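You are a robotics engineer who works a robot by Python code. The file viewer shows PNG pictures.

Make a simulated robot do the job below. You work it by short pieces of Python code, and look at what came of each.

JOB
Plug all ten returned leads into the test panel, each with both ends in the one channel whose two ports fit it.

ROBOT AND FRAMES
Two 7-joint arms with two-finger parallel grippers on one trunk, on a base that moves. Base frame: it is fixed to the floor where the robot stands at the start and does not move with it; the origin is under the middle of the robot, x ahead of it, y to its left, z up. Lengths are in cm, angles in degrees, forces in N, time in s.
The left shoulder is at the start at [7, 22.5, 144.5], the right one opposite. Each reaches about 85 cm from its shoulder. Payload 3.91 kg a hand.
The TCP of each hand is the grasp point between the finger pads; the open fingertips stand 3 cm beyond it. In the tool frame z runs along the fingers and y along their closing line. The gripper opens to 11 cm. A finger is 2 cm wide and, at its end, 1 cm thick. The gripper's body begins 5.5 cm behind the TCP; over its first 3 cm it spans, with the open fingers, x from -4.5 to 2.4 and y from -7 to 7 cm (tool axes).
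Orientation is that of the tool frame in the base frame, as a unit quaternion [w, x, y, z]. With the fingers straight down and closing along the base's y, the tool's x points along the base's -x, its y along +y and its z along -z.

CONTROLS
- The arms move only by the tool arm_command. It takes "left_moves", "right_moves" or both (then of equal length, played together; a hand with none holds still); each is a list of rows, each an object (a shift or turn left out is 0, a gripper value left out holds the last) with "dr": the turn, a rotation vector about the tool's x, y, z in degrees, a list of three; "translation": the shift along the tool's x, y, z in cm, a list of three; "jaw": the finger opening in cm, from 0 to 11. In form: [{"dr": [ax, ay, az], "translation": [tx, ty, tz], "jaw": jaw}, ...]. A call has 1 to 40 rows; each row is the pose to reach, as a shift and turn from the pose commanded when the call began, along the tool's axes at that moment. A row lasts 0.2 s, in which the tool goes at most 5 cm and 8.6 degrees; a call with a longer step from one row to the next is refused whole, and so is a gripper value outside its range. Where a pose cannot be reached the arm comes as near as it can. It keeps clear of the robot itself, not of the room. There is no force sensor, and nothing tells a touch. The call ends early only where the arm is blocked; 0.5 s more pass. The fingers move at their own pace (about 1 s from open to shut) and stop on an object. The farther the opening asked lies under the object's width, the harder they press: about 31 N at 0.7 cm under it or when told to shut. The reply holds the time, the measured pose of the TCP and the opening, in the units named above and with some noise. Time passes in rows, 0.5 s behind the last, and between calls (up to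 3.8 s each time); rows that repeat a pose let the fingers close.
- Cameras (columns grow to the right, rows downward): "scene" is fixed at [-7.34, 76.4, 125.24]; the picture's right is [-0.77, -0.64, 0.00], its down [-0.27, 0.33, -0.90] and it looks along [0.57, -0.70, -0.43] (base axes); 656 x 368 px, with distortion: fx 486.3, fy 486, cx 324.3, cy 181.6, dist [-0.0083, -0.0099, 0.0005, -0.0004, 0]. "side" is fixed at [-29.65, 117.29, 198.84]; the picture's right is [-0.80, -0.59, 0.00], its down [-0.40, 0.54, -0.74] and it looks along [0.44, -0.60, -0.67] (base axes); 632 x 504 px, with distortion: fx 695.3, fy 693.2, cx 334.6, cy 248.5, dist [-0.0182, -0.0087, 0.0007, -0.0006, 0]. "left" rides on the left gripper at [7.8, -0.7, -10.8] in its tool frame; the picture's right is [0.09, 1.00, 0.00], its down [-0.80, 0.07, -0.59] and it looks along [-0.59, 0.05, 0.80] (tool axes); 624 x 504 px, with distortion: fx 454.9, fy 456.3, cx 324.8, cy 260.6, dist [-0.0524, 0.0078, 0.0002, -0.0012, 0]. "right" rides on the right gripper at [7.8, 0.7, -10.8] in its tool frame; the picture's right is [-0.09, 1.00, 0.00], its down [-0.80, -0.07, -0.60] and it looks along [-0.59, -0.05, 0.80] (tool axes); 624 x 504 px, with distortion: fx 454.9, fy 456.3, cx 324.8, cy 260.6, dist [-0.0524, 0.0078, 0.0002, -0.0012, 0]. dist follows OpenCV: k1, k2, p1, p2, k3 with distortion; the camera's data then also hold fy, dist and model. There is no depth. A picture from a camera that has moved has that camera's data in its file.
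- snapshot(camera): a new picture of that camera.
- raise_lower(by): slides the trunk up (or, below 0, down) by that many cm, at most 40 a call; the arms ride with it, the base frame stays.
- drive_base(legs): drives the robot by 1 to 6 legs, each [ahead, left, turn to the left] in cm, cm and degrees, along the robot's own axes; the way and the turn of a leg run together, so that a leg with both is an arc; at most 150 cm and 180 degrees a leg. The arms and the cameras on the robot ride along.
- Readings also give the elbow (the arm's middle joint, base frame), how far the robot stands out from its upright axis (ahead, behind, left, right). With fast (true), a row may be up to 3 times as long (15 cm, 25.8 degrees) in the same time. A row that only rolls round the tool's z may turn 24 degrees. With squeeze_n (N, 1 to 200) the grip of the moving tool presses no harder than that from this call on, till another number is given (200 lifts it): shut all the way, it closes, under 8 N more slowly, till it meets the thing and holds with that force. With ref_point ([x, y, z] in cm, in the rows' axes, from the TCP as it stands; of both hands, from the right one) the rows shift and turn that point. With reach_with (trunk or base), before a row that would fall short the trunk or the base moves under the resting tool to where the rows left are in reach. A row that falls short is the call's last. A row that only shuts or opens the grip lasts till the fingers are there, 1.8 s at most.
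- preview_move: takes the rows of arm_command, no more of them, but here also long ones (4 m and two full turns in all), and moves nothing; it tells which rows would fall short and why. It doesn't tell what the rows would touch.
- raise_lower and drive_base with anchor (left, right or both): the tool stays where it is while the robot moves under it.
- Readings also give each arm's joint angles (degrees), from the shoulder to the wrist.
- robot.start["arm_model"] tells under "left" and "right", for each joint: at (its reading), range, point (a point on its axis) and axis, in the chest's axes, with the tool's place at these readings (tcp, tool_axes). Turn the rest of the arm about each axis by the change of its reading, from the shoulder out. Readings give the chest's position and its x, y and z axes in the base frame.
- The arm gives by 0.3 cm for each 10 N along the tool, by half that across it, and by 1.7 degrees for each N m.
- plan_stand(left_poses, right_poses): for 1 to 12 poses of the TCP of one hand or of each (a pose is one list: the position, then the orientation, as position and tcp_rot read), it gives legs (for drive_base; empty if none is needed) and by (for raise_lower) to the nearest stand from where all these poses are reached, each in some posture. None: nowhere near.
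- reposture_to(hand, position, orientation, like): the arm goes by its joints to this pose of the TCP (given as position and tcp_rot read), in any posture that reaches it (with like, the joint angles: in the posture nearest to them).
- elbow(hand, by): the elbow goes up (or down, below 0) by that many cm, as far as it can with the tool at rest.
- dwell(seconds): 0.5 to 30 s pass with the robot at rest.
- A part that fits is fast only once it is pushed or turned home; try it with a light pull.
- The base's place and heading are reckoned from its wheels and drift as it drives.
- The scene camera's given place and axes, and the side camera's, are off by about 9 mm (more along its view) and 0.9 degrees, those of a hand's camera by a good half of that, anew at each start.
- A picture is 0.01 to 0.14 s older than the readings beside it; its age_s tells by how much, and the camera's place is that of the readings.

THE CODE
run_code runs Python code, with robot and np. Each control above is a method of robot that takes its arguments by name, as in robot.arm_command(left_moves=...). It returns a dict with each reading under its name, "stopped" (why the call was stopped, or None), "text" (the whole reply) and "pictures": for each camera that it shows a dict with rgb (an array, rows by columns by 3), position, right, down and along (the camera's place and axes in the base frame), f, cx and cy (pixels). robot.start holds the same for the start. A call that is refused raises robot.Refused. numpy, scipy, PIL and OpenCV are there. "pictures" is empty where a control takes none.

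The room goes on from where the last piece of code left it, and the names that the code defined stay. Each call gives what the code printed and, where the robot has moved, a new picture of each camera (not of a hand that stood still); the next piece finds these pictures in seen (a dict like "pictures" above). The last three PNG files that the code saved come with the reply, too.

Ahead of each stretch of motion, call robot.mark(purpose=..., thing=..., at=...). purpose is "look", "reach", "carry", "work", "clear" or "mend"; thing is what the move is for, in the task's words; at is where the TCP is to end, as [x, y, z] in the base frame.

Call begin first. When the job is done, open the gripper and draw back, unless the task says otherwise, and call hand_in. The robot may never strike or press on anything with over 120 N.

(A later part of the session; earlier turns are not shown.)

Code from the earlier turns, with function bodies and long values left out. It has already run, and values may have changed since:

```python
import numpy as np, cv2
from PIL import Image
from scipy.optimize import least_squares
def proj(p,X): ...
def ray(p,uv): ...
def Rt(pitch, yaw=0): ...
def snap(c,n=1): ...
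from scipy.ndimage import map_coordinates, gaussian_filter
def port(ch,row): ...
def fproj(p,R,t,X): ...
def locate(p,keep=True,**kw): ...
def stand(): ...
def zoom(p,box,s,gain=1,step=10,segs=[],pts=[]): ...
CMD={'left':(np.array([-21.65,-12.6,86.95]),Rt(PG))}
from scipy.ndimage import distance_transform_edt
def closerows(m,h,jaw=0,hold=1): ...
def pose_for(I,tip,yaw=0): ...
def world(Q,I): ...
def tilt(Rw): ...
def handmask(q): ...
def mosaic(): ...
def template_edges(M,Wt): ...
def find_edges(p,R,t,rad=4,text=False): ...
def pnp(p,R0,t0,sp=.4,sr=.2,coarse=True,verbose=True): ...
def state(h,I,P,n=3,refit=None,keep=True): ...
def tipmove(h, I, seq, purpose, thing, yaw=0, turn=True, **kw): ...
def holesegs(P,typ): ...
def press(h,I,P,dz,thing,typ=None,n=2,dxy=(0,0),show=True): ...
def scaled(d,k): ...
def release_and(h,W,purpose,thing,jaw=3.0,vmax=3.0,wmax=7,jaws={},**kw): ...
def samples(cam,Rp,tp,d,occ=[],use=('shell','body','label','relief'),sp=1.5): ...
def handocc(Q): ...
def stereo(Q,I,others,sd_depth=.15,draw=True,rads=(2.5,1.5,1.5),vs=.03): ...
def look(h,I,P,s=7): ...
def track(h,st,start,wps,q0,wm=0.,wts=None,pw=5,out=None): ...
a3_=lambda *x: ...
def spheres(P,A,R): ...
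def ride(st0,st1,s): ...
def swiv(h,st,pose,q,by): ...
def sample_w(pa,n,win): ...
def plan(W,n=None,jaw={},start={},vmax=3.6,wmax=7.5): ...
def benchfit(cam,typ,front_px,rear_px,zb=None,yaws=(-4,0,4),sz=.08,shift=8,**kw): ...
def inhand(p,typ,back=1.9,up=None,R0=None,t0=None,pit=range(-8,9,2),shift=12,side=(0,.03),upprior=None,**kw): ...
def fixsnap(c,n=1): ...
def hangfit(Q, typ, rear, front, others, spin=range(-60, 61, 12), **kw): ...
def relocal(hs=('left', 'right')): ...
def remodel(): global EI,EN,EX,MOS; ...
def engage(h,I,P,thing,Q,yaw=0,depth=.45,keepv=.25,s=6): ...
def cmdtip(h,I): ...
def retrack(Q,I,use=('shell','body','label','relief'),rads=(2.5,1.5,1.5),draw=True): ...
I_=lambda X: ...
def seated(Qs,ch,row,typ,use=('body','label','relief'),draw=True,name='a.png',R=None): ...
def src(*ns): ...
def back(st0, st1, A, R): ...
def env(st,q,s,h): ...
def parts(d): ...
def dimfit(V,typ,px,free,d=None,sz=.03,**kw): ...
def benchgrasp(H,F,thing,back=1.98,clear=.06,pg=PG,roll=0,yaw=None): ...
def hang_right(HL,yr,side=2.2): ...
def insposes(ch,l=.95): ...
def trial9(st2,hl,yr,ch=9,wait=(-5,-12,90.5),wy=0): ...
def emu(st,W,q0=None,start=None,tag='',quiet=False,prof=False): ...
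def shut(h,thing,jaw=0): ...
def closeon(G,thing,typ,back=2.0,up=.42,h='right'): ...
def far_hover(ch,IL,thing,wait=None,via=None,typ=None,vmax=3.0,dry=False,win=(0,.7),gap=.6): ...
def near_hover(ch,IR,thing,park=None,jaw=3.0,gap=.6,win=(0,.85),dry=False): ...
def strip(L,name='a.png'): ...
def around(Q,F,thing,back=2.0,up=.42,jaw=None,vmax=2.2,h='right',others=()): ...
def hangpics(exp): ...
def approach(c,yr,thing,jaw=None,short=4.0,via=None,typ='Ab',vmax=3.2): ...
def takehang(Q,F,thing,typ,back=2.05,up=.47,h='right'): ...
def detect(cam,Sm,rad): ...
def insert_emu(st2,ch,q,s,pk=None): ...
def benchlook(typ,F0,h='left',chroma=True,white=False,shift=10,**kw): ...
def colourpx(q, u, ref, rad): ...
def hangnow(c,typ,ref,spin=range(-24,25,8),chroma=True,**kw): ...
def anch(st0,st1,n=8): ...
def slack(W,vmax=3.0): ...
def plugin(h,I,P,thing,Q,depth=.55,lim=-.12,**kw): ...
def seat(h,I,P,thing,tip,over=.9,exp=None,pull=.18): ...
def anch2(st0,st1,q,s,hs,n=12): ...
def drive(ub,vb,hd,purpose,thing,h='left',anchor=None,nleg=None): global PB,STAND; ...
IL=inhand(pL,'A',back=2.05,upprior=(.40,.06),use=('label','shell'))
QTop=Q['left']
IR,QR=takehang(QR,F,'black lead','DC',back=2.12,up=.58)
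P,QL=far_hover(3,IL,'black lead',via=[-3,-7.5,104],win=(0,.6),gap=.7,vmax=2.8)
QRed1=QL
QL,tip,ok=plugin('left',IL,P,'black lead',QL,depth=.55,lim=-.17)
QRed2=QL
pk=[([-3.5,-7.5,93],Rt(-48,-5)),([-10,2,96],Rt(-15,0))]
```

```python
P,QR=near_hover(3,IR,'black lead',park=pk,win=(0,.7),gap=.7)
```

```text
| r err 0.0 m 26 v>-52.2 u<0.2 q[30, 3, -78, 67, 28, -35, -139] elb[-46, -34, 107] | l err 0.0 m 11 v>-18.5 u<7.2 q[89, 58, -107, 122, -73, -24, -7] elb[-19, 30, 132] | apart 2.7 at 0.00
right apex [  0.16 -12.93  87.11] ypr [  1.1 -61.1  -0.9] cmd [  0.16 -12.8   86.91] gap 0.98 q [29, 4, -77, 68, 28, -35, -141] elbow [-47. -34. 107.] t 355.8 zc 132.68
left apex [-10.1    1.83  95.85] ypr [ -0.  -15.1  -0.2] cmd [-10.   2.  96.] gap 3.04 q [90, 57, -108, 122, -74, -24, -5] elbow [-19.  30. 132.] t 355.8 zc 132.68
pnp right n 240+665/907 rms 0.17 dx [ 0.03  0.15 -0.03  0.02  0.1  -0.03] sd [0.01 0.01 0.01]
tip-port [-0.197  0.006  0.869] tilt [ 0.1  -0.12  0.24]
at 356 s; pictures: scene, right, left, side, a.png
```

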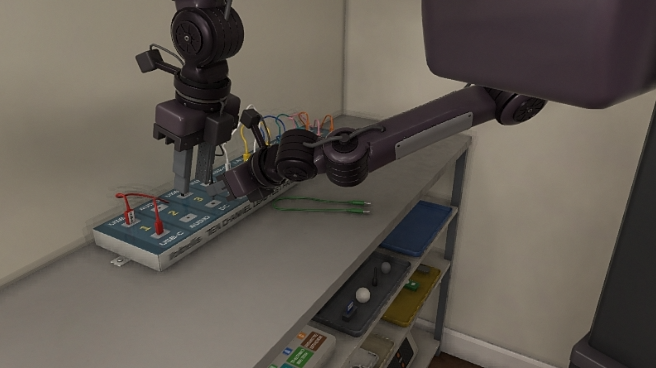

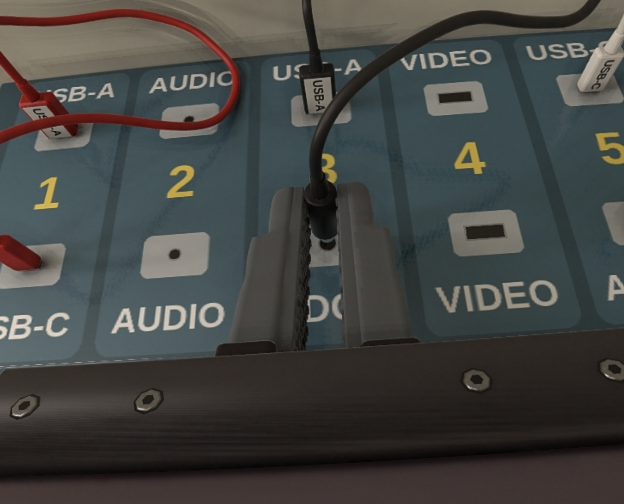

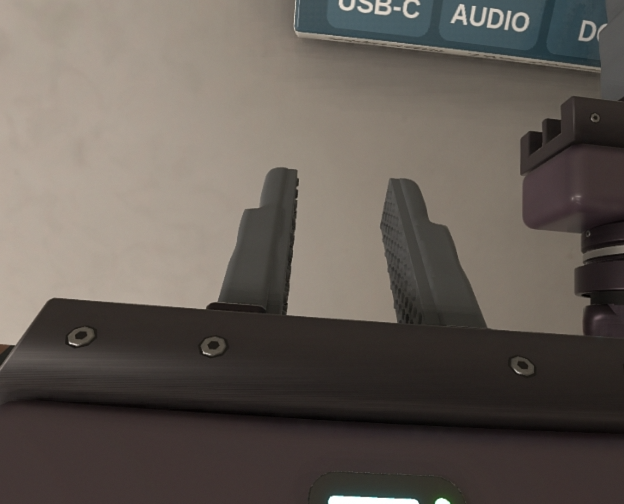

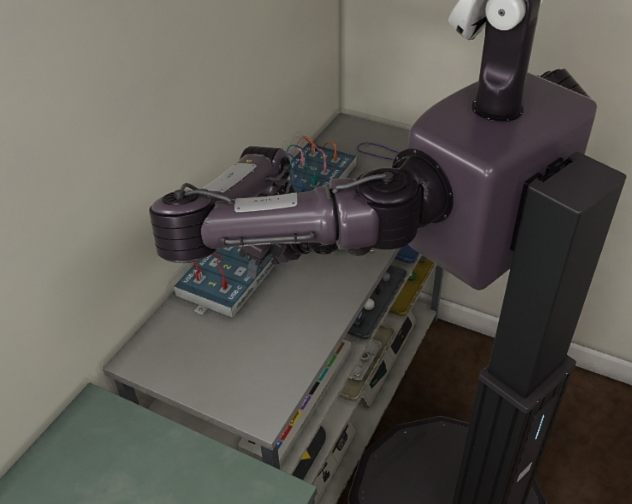

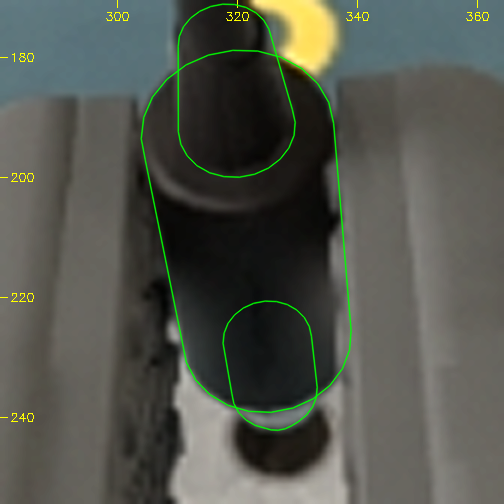

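```python
QRed3=QR
QR,tip,ok=plugin('right',IR,P,'black lead',QR,depth=.6,lim=-.2)
```

```text
pnp right n 219+571/791 rms 0.19 dx [-0.04  0.16  0.01 -0.05 -0.03  0.05] sd [0.01 0.01 0.01]
tip-port [-0.002  0.028 -0.34 ] tilt [ 0.26 -0.75  0.28]
commanded tip [ 0.   0.  -0.6] short by [-0.    0.03  0.26] gap 0.98 t 358.1
pnp right n 216+630/847 rms 0.19 dx [ 0.05  0.15  0.01  0.04 -0.06  0.11] sd [0.01 0.01 0.01]
tip-port [ 0.021  0.033 -0.935] tilt [ 0.3  -1.24  0.11]
commanded tip [ 0.   0.  -1.7] short by [0.02 0.03 0.76] gap 0.98 t 359.3
pnp right n 210+650/861 rms 0.19 dx [-0.02  0.19 -0.02  0.02 -0.03  0.08] sd [0.01 0.01 0.01]
tip-port [ 0.008  0.031 -0.937] tilt [0.21 0.02 0.2 ]
commanded tip [ 0.01  0.02 -0.76] short by [-0.01  0.01 -0.18] gap 0.98 t 360.3
HOLDS body front above panel -0.04
at 360 s; pictures: scene, right, side, b.png, a.png
```

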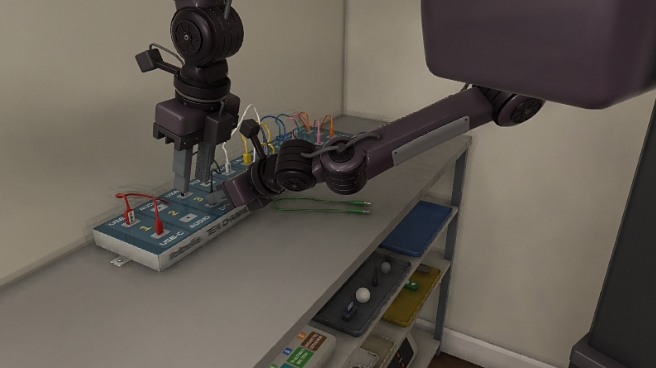

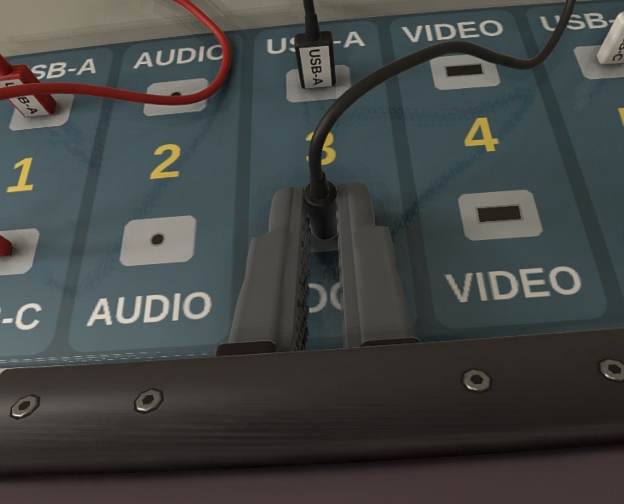

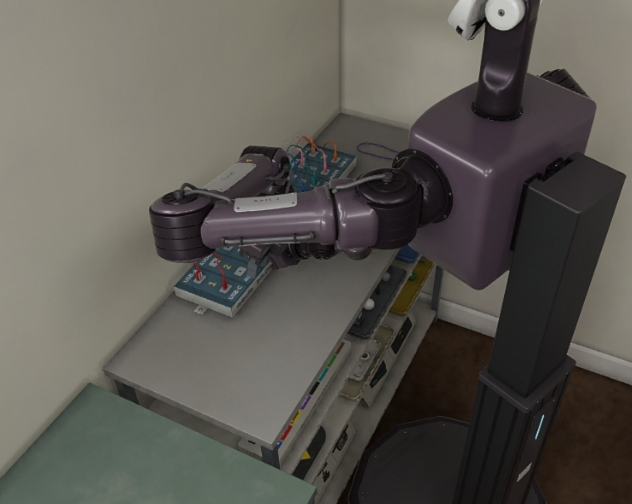

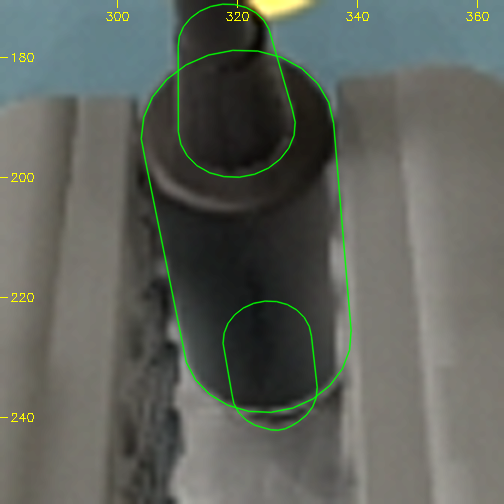

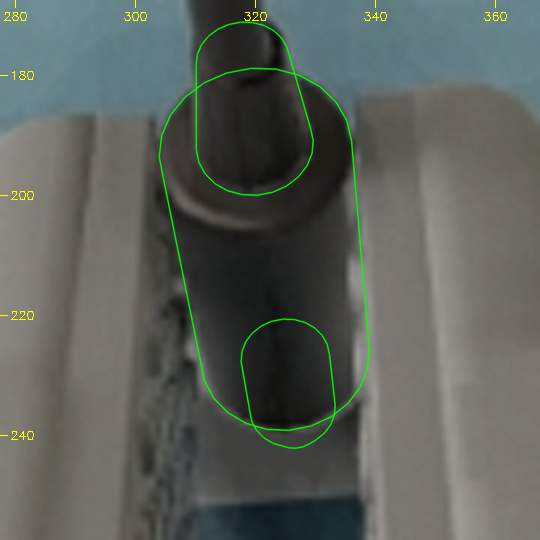

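```python
from scipy.interpolate import CubicSpline
def huemask(q,ref,lo=.55,cs=.9):
    im=q['rgb'].astype(float); ch=(im-im.mean(2,keepdims=True))/(im.mean(2,keepdims=True)+20); r=np.array(ref,float); r=(r-r.mean())/(r.mean()+20); nr=np.linalg.norm(r)
    return (ch@r/nr>lo*nr)&((ch@r)/nr/(np.linalg.norm(ch,axis=2)+1e-6)>cs)
def fitloop(V,M,X0,Lg=29.5,cl=(40,15,5)):
    D=[gaussian_filter(distance_transform_edt(~m)-distance_transform_edt(m),.8) for m in M]; X0=np.array(X0,float); n=len(X0); t=np.linspace(0,1,n); tt=np.linspace(0,1,70); x=X0[1:-1].ravel()
    def cv(x): return CubicSpline(t,np.vstack([X0[0],x.reshape(-1,3),X0[-1]]),bc_type=((1,[0,0,Lg]),(1,[0,0,-Lg])))
    for c_ in cl:
        def f(x):
            s=cv(x); X=s(tt); r=[]
            for q,d in zip(V,D):
                u=fproj(q,q['R'],q['position'],X); ok=(u[:,0]>1)&(u[:,0]<d.shape[1]-2)&(u[:,1]>1)&(u[:,1]<d.shape[0]-2); z=np.linalg.norm(X-q['position'],axis=1)
                e=np.maximum(map_coordinates(d,[u[:,1],u[:,0]],order=1,mode='nearest')+.15*q['f']/z,0)*z/q['f']; r.append(ok*np.tanh(e/(c_/10))*(c_/10)/.1)
            sp=np.linalg.norm(s(tt,1),axis=1); return np.r_[np.concatenate(r),(sp-sp.mean())/3,(s(tt,2)/900).ravel()]
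        x=least_squares(f,x,max_nfev=40).x
    X=cv(x)(tt); print('length %.1f'%np.linalg.norm(np.diff(X,axis=0),axis=1).sum()); return X
def drawline(q,X,box,s,gain=1.2): return zoom(q,box,s,gain,40,segs=list(zip(X[:-1:2],X[1::2])))
S1=fixsnap('scene',3); S2=fixsnap('side',3); V=[QTop,QRed1,QRed3,S1,S2]; M=[huemask(q,(150,30,28)) for q in V]
XR=fitloop(V,M,[(0,0,86.3),(1,-.5,89.5),(4,-3,89.5),(5,-7,88),(8,-8.5,88),(11,-6,88.5),(10.5,-2,90),(8,0,89.5),(7.2,0,86.4)],Lg=28)
print(XR[::3].round(1).tolist())
strip([drawline(QTop,XR,(240,10,400,170),3),drawline(QRed1,XR,(0,40,280,280),2),drawline(S1,XR,(100,175,190,250),5)])
```

```text
length 36.1
[[0.0, 0.0, 86.3], [-0.1, 0.0, 86.3], [-0.2, -0.0, 84.8], [0.3, -0.3, 83.8], [1.7, -1.0, 84.3], [3.3, -2.1, 85.4], [4.5, -3.4, 86.1], [5.0, -5.0, 85.8], [5.4, -6.5, 84.9], [6.3, -7.8, 84.0], [7.9, -8.5, 83.5], [9.7, -8.5, 83.5], [11.1, -7.6, 84.1], [11.9, -6.1, 85.0], [12.0, -4.3, 85.7], [11.5, -2.8, 85.6], [10.4, -1.6, 84.9], [9.0, -0.7, 84.4], [7.6, 0.1, 84.8], [6.5, 0.7, 85.9], [6.0, 1.0, 87.0], [6.2, 0.7, 87.5], [6.9, 0.3, 87.3], [7.2, 0.0, 86.4]]
at 360 s; pictures: a.png
```

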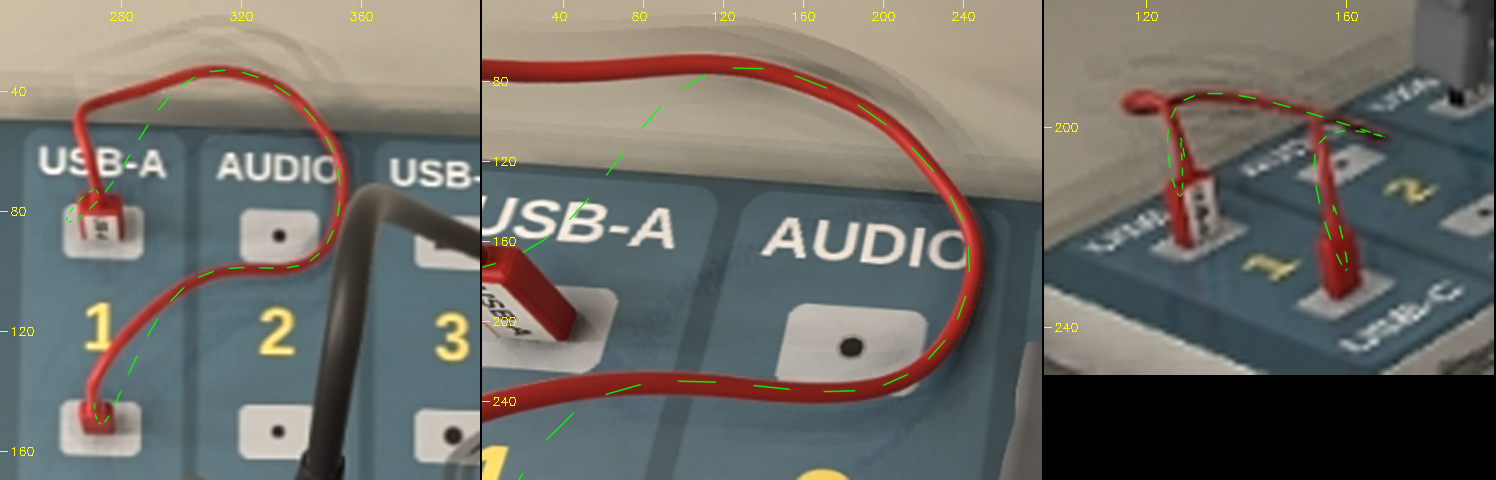

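```python
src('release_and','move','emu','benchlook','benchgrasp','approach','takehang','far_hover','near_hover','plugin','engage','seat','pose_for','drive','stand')
print(CMD)
print(stand())
```

```text
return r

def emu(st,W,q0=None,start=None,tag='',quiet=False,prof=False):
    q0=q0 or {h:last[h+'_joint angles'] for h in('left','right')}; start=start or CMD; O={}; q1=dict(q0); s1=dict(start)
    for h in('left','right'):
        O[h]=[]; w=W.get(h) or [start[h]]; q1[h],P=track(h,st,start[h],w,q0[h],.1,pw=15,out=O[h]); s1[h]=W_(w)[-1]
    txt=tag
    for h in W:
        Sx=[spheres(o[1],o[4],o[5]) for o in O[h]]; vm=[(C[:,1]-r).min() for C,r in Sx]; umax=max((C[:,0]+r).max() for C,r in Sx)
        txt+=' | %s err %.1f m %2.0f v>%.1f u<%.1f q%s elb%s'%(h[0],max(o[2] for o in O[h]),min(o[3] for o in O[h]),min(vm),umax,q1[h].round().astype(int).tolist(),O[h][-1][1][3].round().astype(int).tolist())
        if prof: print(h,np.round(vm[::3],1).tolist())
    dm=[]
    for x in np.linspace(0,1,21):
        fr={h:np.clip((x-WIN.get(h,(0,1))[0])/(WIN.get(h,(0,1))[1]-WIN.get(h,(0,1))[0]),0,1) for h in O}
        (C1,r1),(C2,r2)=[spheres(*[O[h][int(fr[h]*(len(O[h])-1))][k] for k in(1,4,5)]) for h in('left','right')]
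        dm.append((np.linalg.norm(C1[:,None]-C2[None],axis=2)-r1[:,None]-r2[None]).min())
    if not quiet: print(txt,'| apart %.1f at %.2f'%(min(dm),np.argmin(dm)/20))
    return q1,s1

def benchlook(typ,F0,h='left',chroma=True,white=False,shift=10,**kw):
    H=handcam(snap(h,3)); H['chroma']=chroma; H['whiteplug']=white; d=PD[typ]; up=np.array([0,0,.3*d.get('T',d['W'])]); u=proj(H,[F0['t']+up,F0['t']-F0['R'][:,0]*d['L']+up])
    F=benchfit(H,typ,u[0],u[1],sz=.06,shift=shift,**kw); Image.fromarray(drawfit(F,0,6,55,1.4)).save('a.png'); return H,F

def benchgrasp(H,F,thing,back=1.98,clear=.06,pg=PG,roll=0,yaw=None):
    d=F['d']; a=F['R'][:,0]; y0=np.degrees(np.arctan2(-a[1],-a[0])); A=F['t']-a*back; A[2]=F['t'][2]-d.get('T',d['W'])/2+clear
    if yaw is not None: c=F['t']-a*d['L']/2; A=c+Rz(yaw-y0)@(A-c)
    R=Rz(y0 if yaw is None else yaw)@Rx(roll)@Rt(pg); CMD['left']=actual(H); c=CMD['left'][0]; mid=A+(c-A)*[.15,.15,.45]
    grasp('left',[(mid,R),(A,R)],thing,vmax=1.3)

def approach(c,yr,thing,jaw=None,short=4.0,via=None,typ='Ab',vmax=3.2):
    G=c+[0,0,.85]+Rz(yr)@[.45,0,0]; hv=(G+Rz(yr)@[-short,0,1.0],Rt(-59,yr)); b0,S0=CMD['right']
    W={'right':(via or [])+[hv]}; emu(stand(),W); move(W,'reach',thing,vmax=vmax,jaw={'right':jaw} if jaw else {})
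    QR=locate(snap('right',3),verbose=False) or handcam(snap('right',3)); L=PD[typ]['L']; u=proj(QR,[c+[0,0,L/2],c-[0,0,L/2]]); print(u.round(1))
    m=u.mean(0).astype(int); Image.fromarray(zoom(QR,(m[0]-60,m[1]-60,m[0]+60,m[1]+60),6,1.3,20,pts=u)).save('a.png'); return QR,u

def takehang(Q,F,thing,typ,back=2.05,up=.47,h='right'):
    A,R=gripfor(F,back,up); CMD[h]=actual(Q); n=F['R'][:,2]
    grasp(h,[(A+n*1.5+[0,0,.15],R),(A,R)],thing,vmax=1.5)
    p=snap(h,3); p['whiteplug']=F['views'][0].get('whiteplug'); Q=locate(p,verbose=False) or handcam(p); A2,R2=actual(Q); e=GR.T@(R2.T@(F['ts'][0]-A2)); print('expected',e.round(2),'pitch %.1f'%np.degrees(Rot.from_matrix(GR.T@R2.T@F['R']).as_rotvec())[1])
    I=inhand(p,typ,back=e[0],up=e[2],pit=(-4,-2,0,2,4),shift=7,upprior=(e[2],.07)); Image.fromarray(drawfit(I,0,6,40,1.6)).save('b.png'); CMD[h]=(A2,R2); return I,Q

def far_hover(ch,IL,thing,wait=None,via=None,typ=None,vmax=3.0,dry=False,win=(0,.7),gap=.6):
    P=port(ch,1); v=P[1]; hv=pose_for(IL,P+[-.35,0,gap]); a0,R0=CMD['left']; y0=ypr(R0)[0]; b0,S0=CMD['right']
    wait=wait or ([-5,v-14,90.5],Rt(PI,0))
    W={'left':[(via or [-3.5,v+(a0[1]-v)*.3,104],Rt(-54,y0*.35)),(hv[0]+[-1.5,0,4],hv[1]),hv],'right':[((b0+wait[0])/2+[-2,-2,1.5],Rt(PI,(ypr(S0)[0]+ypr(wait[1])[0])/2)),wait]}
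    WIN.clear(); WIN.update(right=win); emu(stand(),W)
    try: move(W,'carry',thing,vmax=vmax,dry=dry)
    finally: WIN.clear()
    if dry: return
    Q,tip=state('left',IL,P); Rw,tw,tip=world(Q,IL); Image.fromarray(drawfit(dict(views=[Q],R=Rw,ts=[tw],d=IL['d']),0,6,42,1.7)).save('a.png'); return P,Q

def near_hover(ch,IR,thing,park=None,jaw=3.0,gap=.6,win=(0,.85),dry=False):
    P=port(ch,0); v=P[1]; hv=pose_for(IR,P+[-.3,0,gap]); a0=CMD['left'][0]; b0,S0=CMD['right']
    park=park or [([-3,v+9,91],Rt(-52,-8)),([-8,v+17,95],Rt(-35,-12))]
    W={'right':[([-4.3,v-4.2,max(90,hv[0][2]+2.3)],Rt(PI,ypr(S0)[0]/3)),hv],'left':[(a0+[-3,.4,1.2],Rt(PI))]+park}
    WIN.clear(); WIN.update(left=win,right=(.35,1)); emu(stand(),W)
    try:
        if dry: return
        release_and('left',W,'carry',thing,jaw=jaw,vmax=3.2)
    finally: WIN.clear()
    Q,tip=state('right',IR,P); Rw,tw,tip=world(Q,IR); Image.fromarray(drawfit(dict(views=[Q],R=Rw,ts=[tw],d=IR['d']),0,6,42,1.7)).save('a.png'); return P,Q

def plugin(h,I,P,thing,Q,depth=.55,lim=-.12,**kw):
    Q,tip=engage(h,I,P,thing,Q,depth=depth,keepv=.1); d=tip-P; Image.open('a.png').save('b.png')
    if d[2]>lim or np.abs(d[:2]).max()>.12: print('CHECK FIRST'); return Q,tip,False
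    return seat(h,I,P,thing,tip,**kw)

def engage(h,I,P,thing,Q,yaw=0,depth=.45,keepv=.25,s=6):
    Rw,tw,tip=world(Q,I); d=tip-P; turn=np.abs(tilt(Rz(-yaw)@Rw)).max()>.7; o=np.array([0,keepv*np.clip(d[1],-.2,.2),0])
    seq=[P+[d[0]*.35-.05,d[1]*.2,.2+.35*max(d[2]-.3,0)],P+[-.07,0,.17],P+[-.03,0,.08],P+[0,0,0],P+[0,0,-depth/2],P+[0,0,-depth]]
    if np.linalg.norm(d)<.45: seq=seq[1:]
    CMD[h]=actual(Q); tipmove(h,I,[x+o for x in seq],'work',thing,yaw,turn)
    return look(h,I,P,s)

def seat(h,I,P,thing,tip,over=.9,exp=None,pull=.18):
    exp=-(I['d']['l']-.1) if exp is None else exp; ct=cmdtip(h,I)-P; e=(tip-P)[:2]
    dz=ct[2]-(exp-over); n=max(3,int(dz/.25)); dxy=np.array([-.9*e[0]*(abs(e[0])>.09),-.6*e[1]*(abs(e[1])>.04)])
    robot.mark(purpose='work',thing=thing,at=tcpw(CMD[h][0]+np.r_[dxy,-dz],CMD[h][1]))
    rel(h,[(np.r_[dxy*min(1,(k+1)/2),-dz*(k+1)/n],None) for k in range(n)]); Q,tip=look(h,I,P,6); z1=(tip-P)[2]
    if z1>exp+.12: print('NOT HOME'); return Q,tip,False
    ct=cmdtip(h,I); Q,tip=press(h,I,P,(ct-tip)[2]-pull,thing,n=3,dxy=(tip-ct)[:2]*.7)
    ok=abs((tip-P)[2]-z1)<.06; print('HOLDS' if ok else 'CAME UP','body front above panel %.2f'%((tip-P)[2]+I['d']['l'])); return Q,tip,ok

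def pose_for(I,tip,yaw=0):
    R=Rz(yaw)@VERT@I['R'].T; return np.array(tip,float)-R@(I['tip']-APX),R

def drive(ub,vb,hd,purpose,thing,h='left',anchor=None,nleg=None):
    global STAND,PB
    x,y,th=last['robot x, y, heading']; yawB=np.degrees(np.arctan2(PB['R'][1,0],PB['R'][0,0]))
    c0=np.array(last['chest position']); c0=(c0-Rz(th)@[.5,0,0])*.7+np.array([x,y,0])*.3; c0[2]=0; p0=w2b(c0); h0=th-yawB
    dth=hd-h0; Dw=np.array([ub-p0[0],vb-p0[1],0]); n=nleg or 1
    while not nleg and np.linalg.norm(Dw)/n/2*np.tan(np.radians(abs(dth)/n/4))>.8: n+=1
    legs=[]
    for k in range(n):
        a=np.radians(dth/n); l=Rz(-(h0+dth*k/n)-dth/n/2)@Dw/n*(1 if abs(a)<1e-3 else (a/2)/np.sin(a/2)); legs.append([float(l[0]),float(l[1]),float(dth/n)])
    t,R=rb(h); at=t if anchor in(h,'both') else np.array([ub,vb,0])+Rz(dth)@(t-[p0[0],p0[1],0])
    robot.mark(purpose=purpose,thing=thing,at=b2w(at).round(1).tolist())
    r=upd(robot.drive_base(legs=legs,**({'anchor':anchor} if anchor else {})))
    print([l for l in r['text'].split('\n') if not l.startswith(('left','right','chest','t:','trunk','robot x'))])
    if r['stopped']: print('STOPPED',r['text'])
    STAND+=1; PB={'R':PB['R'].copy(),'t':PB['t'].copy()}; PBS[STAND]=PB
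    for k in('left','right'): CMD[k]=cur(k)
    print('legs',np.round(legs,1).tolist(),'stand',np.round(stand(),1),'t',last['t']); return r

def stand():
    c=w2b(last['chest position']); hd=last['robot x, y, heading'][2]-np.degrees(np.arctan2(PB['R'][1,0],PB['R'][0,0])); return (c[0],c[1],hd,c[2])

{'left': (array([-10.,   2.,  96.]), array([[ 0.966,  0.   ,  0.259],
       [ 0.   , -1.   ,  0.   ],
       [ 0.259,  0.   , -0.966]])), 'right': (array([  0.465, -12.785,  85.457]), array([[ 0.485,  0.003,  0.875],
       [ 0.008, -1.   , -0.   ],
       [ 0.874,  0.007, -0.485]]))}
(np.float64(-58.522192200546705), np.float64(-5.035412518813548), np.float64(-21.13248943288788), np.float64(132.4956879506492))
at 360 s; pictures: none, as the robot has not moved
```

```python
import inspect
for c in ('scene','side'):
    p=snap(c,2); im=Image.fromarray(p['rgb']); im.resize((im.width*2,im.height*2),Image.LANCZOS).save(c+'.png')
p=snap('left',2); im=Image.fromarray(p['rgb']); im.resize((im.width*2,im.height*2),Image.LANCZOS).save('l.png')
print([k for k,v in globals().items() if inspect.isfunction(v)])
```

```text
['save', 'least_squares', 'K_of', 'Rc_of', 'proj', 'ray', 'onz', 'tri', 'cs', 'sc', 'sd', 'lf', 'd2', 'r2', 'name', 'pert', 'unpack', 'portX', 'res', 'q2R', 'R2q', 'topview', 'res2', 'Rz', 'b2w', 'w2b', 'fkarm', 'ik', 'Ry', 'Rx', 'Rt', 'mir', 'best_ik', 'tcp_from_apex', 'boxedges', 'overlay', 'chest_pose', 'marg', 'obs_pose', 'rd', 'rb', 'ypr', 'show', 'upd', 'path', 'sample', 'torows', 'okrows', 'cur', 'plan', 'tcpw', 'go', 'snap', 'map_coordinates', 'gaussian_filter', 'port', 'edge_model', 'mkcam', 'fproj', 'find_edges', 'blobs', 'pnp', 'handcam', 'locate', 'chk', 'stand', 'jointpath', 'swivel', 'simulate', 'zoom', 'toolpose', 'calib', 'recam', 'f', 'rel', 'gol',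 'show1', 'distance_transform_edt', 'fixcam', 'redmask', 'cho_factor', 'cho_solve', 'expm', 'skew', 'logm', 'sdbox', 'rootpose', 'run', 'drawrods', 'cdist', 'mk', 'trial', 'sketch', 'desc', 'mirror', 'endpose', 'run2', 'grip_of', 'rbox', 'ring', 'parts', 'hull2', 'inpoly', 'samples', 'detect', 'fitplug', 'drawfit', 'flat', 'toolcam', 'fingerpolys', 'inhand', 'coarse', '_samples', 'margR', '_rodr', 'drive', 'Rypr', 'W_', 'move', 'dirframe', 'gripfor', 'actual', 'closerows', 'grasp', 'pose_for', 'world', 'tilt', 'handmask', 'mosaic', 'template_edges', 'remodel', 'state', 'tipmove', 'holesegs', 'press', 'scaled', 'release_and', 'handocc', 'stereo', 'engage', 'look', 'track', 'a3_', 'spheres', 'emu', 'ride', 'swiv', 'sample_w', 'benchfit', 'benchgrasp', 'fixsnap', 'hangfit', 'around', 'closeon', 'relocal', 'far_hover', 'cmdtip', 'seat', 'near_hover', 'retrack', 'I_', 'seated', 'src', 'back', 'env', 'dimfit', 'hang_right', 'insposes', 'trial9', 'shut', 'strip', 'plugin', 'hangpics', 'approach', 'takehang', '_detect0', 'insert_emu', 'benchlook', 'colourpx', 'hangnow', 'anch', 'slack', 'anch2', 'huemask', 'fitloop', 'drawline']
at 360 s; pictures: scene.png, side.png, l.png
```

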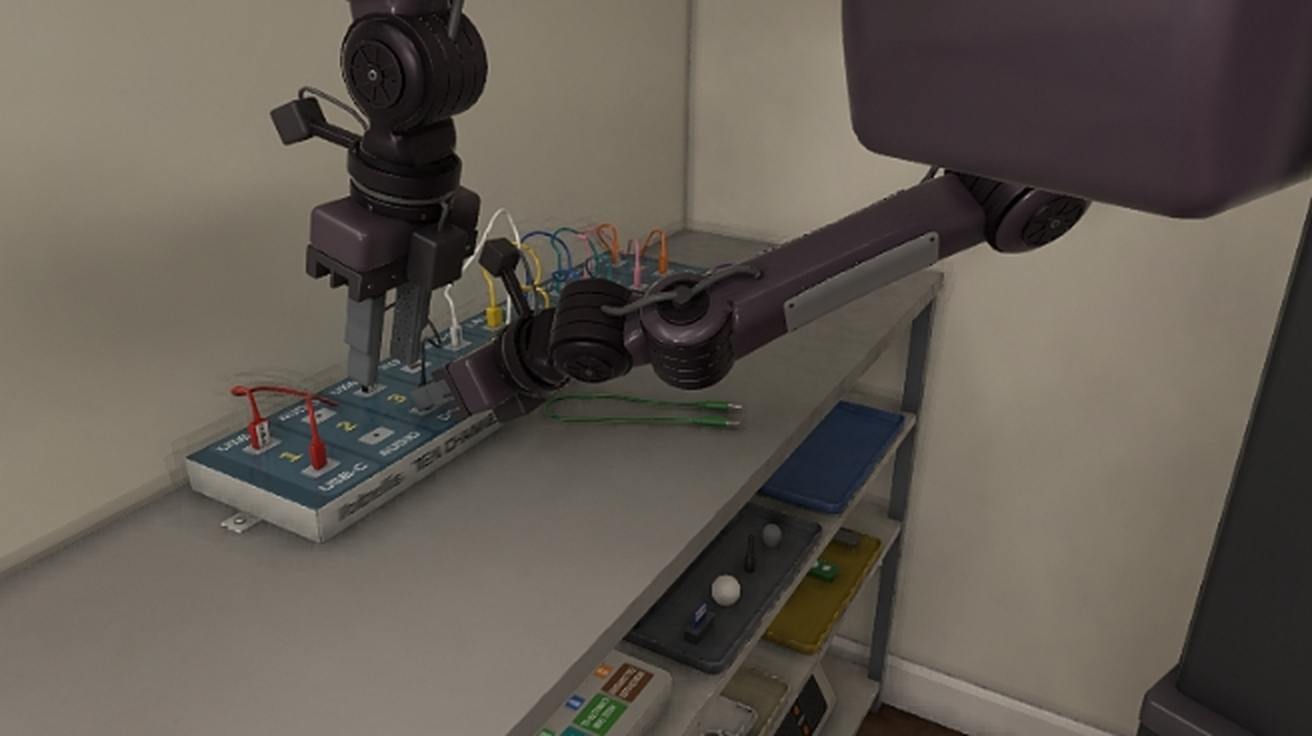

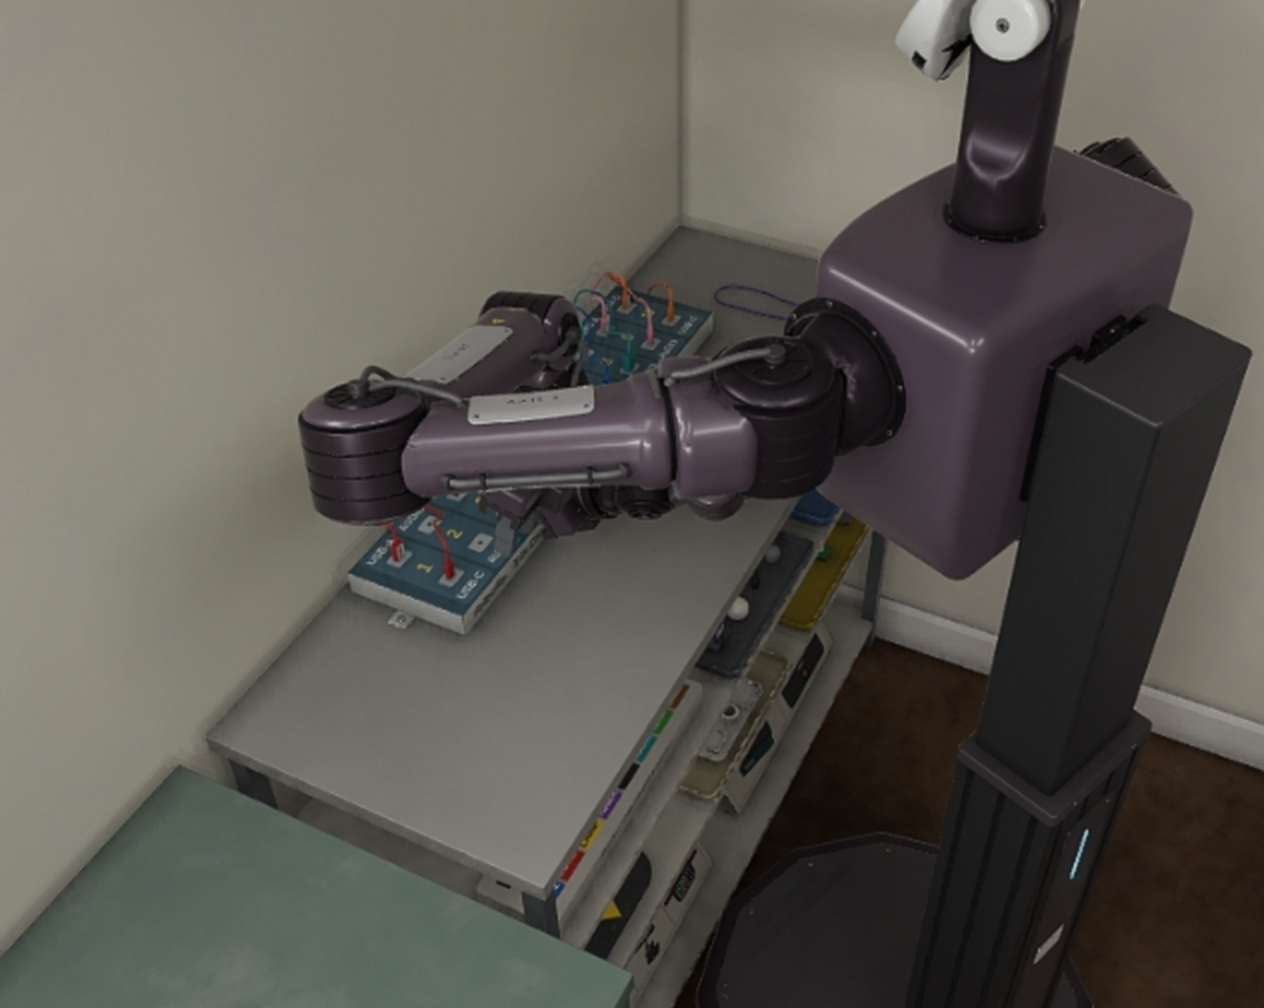

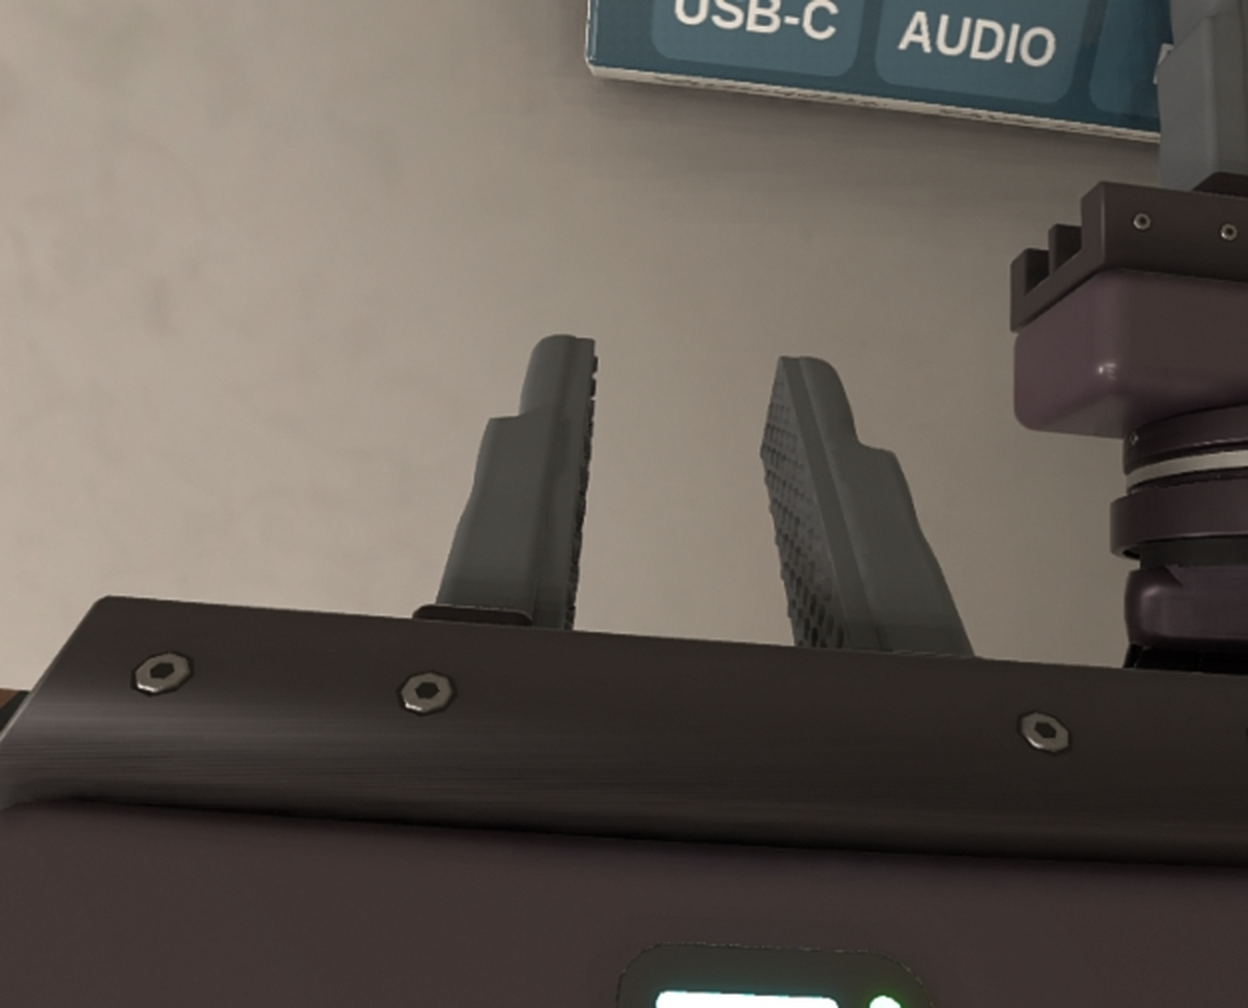

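```python
L=[]
for q in (QTop,QRed1,QRed2,QRed3):
    print(q['position'].round(1), proj(q,[port(2,1),port(2,0),port(1,1)]).round(0).tolist())
    L.append(zoom(q,(0,0,624,504),1,1.3,100))
Image.fromarray(np.vstack([np.hstack(L[:2]),np.hstack(L[2:])])).save('a.png')
S1=fixsnap('scene',3); S2=fixsnap('side',3)
u=proj(S1,[port(2,1)])[0].astype(int); a=zoom(S1,(u[0]-55,u[1]-40,u[0]+55,u[1]+40),10,1.6,10); Image.fromarray(a).save('b.png')
print(XR[::4].round(1))
```

```text
[-12.8  -2.9 132. ] [[333.0, 88.0], [332.0, 154.0], [274.0, 87.0]]
[ -1.5 -11.3  99.9] [[185.0, 214.0], [151.0, 396.0], [28.0, 203.0]]
[ -1.2 -11.6  98.5] [[167.0, 202.0], [127.0, 401.0], [-2.0, 190.0]]
[ -8.3 -13.5  99.8] [[189.0, 120.0], [175.0, 255.0], [64.0, 133.0]]
[[ 0.   0.  86.3]
 [-0.2  0.  85.8]
 [ 0.  -0.2 84. ]
 [ 1.7 -1.  84.3]
 [ 3.8 -2.5 85.8]
 [ 4.9 -4.5 86. ]
 [ 5.4 -6.5 84.9]
 [ 6.8 -8.1 83.8]
 [ 9.1 -8.6 83.4]
 [11.1 -7.6 84.1]
 [12.  -5.5 85.3]
 [11.7 -3.2 85.8]
 [10.4 -1.6 84.9]
 [ 8.5 -0.4 84.4]
 [ 6.8  0.6 85.5]
 [ 6.   1.  87. ]
 [ 6.4  0.6 87.5]
 [ 7.2  0.  86.8]]
at 360 s; pictures: a.png, b.png
```

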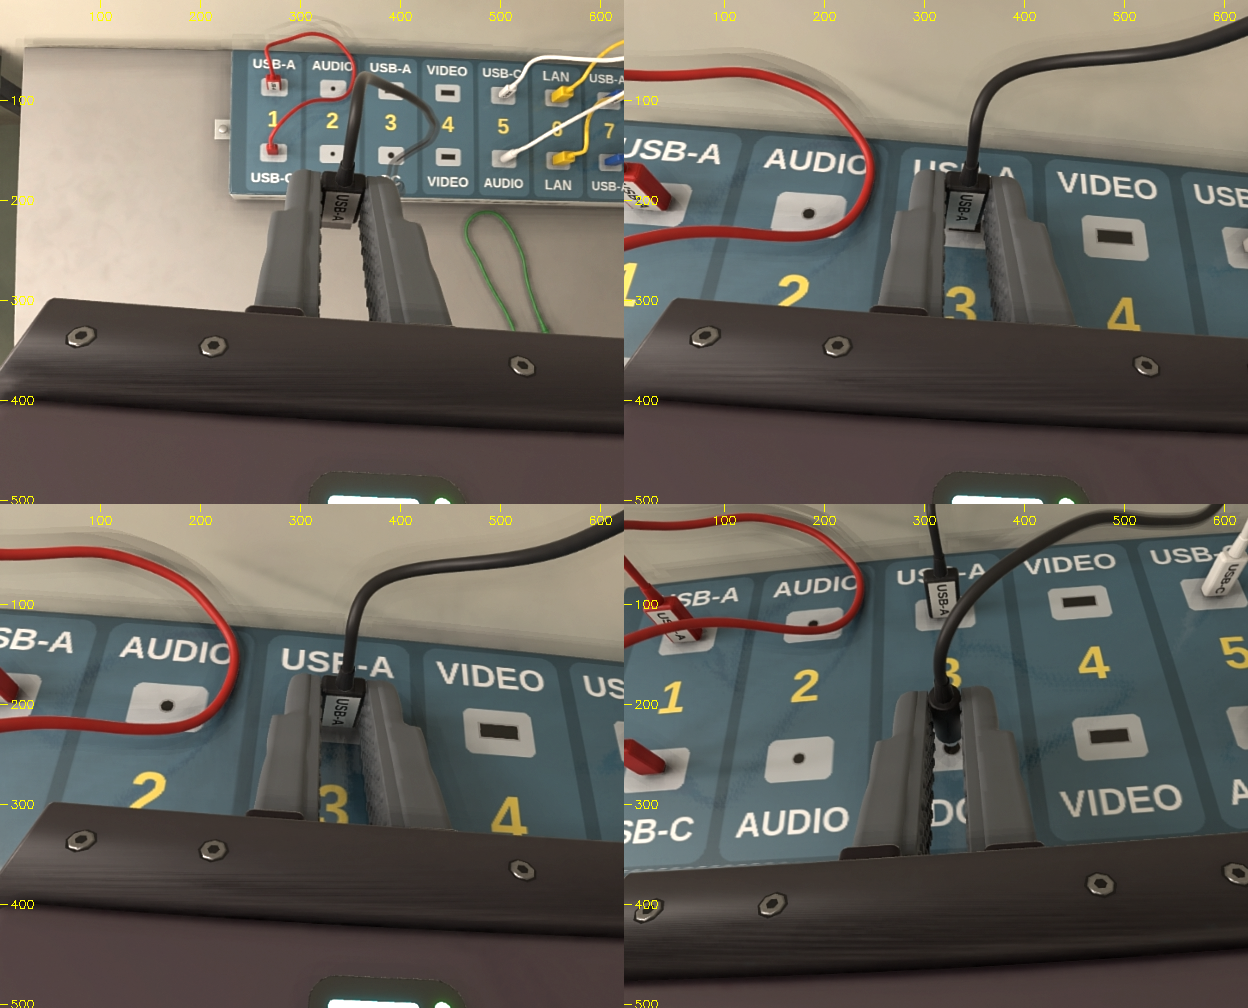

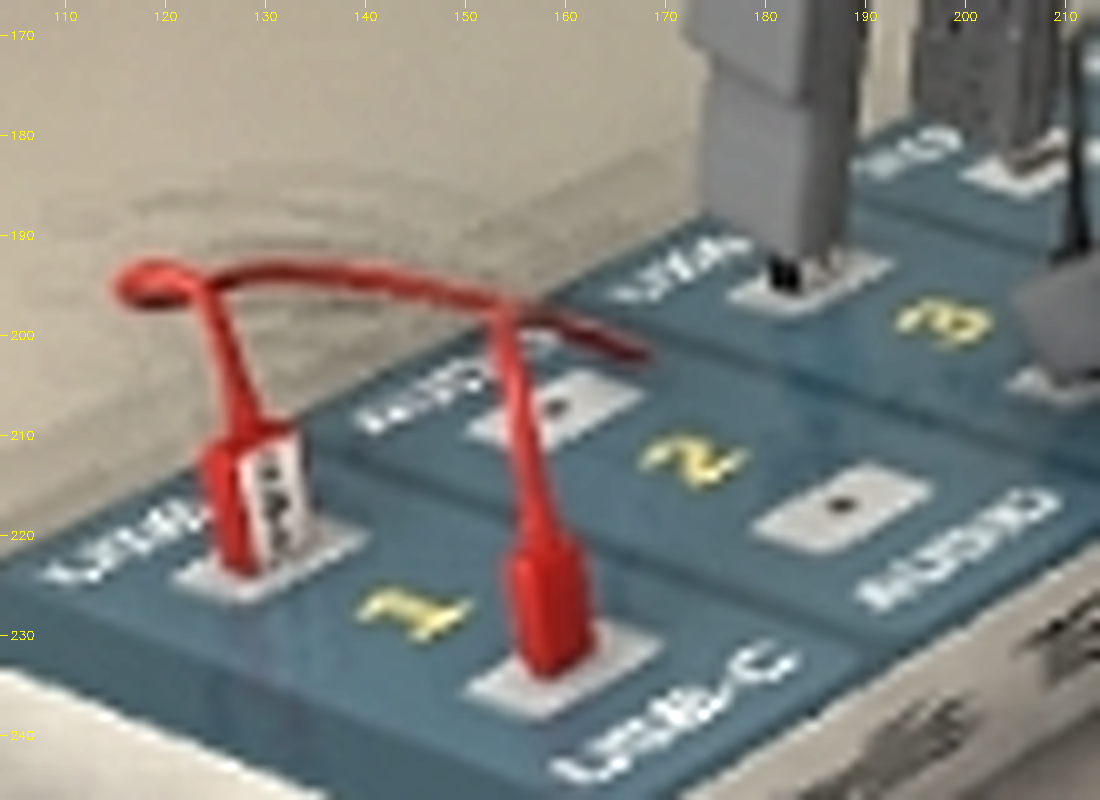

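```python
QRn=locate(snap('right',3),verbose=False)
V=[QRed1,QRed3,QTop,S1,S2,QRn]; ref=(200,50,40)
M=[huemask(q,ref,.45,.85) for q in V]
D=[distance_transform_edt(~m) for m in M]
from skimage.morphology import skeletonize
sk=np.argwhere(skeletonize(M[0]))[:,::-1]
out=[]
for uv in sk[::12]:
    r=ray(V[0],uv)[0]; zs=np.arange(83.3,92,.1); X=V[0]['position']+r*((zs-V[0]['position'][2])/r[2])[:,None]; c=0
    for q,d in zip(V[1:],D[1:]):
        u=proj(q,X); ok=(u[:,0]>1)&(u[:,0]<d.shape[1]-2)&(u[:,1]>1)&(u[:,1]<d.shape[0]-2); z=np.linalg.norm(X-q['position'],axis=1)
        c=c+np.where(ok,np.minimum(map_coordinates(d,[u[:,1],u[:,0]],order=1,mode='nearest')*z/q['f'],.6),.15)
    k=np.where(c<c.min()+.03)[0]; print(uv,X[k].mean(0).round(1),'range',zs[k].min().round(1),zs[k].max().round(1),'cost %.2f'%c.min())
Image.fromarray(zoom(QRn,(0,0,624,504),2,1.4,100)).save('a.png')
```

```text
Traceback (most recent call last):
  File "code227", line 5, in <module>
    from skimage.morphology import skeletonize
ModuleNotFoundError: No module named 'skimage'
at 360 s; pictures: none, as the robot has not moved
```

```python
from scipy.ndimage import maximum_filter
def ridge(m,step=12,minr=1.5):
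    d=gaussian_filter(distance_transform_edt(m).astype(float),1); P_=np.argwhere((d>minr)&m); P_=P_[np.argsort(-d[P_[:,0],P_[:,1]])]; o=[]
    for p_ in P_:
        if all(np.hypot(*(p_-x))>step for x in o): o.append(p_)
    return np.array(o)[:,::-1]
def sweep(V,M,step=14,zr=(83.3,96),minr=2.5):
    D=[distance_transform_edt(~m) for m in M]; sk=ridge(M[0],step,minr); sk=sk[np.lexsort((sk[:,0],sk[:,1]//60))]; out=[]
    for uv in sk:
        r=ray(V[0],uv)[0]; zs=np.arange(*zr,.1); X=V[0]['position']+r*((zs-V[0]['position'][2])/r[2])[:,None]; c=0
        for q,d in zip(V[1:],D[1:]):
            u=proj(q,X); ok=(u[:,0]>1)&(u[:,0]<d.shape[1]-2)&(u[:,1]>1)&(u[:,1]<d.shape[0]-2); z=np.linalg.norm(X-q['position'],axis=1)
            c=c+np.where(ok,np.minimum(map_coordinates(d,[u[:,1],u[:,0]],order=1,mode='nearest')*z/q['f'],.6),.15)
        k=np.where(c<c.min()+.03)[0]; print(uv,X[k].mean(0).round(1),'range',zs[k].min().round(1),zs[k].max().round(1),'cost %.2f'%c.min()); out.append(X[k].mean(0))
    return np.array(out)
XRs=sweep(V,M)
Image.fromarray(zoom(QRn,(0,0,624,504),2,1.4,100)).save('a.png')
```

```text
[ 0 75] [ 9.9 -0.4 87.4] range 87.4 87.5 cost 0.75
[18 76] [10.2 -0.7 87.1] range 87.1 87.2 cost 0.75
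[37 76] [10.5 -1.2 86.8] range 86.8 86.9 cost 0.75
[63 75] [10.8 -1.9 86.6] range 86.6 86.7 cost 0.75
[77 73] [11.2 -2.3 86.4] range 86.3 86.5 cost 0.75
[91 72] [11.4 -2.7 86.2] range 86.2 86.3 cost 0.75
[108  72] [11.7 -3.2 86. ] range 85.8 86.2 cost 0.75
[129  73] [12.1 -3.8 85.7] range 85.6 85.8 cost 0.78
[144  76] [12.1 -4.4 85.6] range 85.6 85.6 cost 0.75
[170  85] [12.1 -5.4 85.2] range 85.2 85.2 cost 0.75
[184  91] [12.  -5.9 85. ] range 85.0 85.0 cost 0.76
[197  98] [11.9 -6.4 84.7] range 84.6 84.8 cost 0.75
[212 110] [11.6 -7.  84.4] range 84.4 84.4 cost 0.60
[  9 172] [ 7.5 -0.2 85. ] range 84.7 85.4 cost 0.00
[225 126] [11.1 -7.6 84.1] range 84.1 84.1 cost 0.62
[234 137] [10.8 -8.  83.8] range 83.8 83.8 cost 0.62
[243 153] [10.3 -8.4 83.3] range 83.3 83.3 cost 0.71
[246 170] [ 9.2 -8.7 83.6] range 83.3 84.0 cost 1.20
[ 21 181] [ 7.8  0.1 83.9] range 83.9 83.9 cost 0.00
[ 31 191] [ 7.7 -0.  83.3] range 83.3 83.3 cost 0.23
[ 31 236] [ 4.  -3.1 87.1] range 87.1 87.2 cost 0.60
[ 39 203] [ 2.4 -6.4 92.3] range 92.3 92.4 cost 1.48
[ 52 233] [ 4.3 -3.5 86.9] range 86.9 86.9 cost 0.71
[ 66 232] [ 4.5 -3.8 86.5] range 86.4 86.7 cost 0.87
[ 85 231] [ 4.7 -4.2 86.2] range 86.2 86.2 cost 0.99
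[ 99 232] [ 4.8 -4.5 86. ] range 85.4 86.6 cost 1.19
[116 233] [ 4.8 -5.1 86. ] range 85.7 86.4 cost 1.20
[135 234] [ 5.  -5.6 85.6] range 85.3 86.0 cost 1.20
[149 236] [ 5.1 -6.  85.4] range 85.0 85.8 cost 1.20
[163 237] [ 5.2 -6.4 85.1] range 84.7 85.5 cost 1.20
[177 236] [ 5.5 -6.7 84.7] range 84.4 85.1 cost 1.20
[193 234] [ 5.8 -7.2 84.4] range 84.0 84.8 cost 1.20
[208 230] [ 6.2 -7.6 83.9] range 83.7 84.2 cost 1.20
[221 222] [ 6.7 -8.  83.7] range 83.4 84.1 cost 1.20
[233 209] [ 7.4 -8.4 83.6] range 83.3 83.9 cost 1.20
[241 193] [ 8.1 -8.6 83.6] range 83.3 83.9 cost 1.20
[  0 243] [ 3.5 -2.6 87.7] range 87.7 87.7 cost 0.61
[ 15 240] [ 3.7 -2.8 87.4] range 87.4 87.4 cost 0.61
at 360 s; pictures: a.png
```

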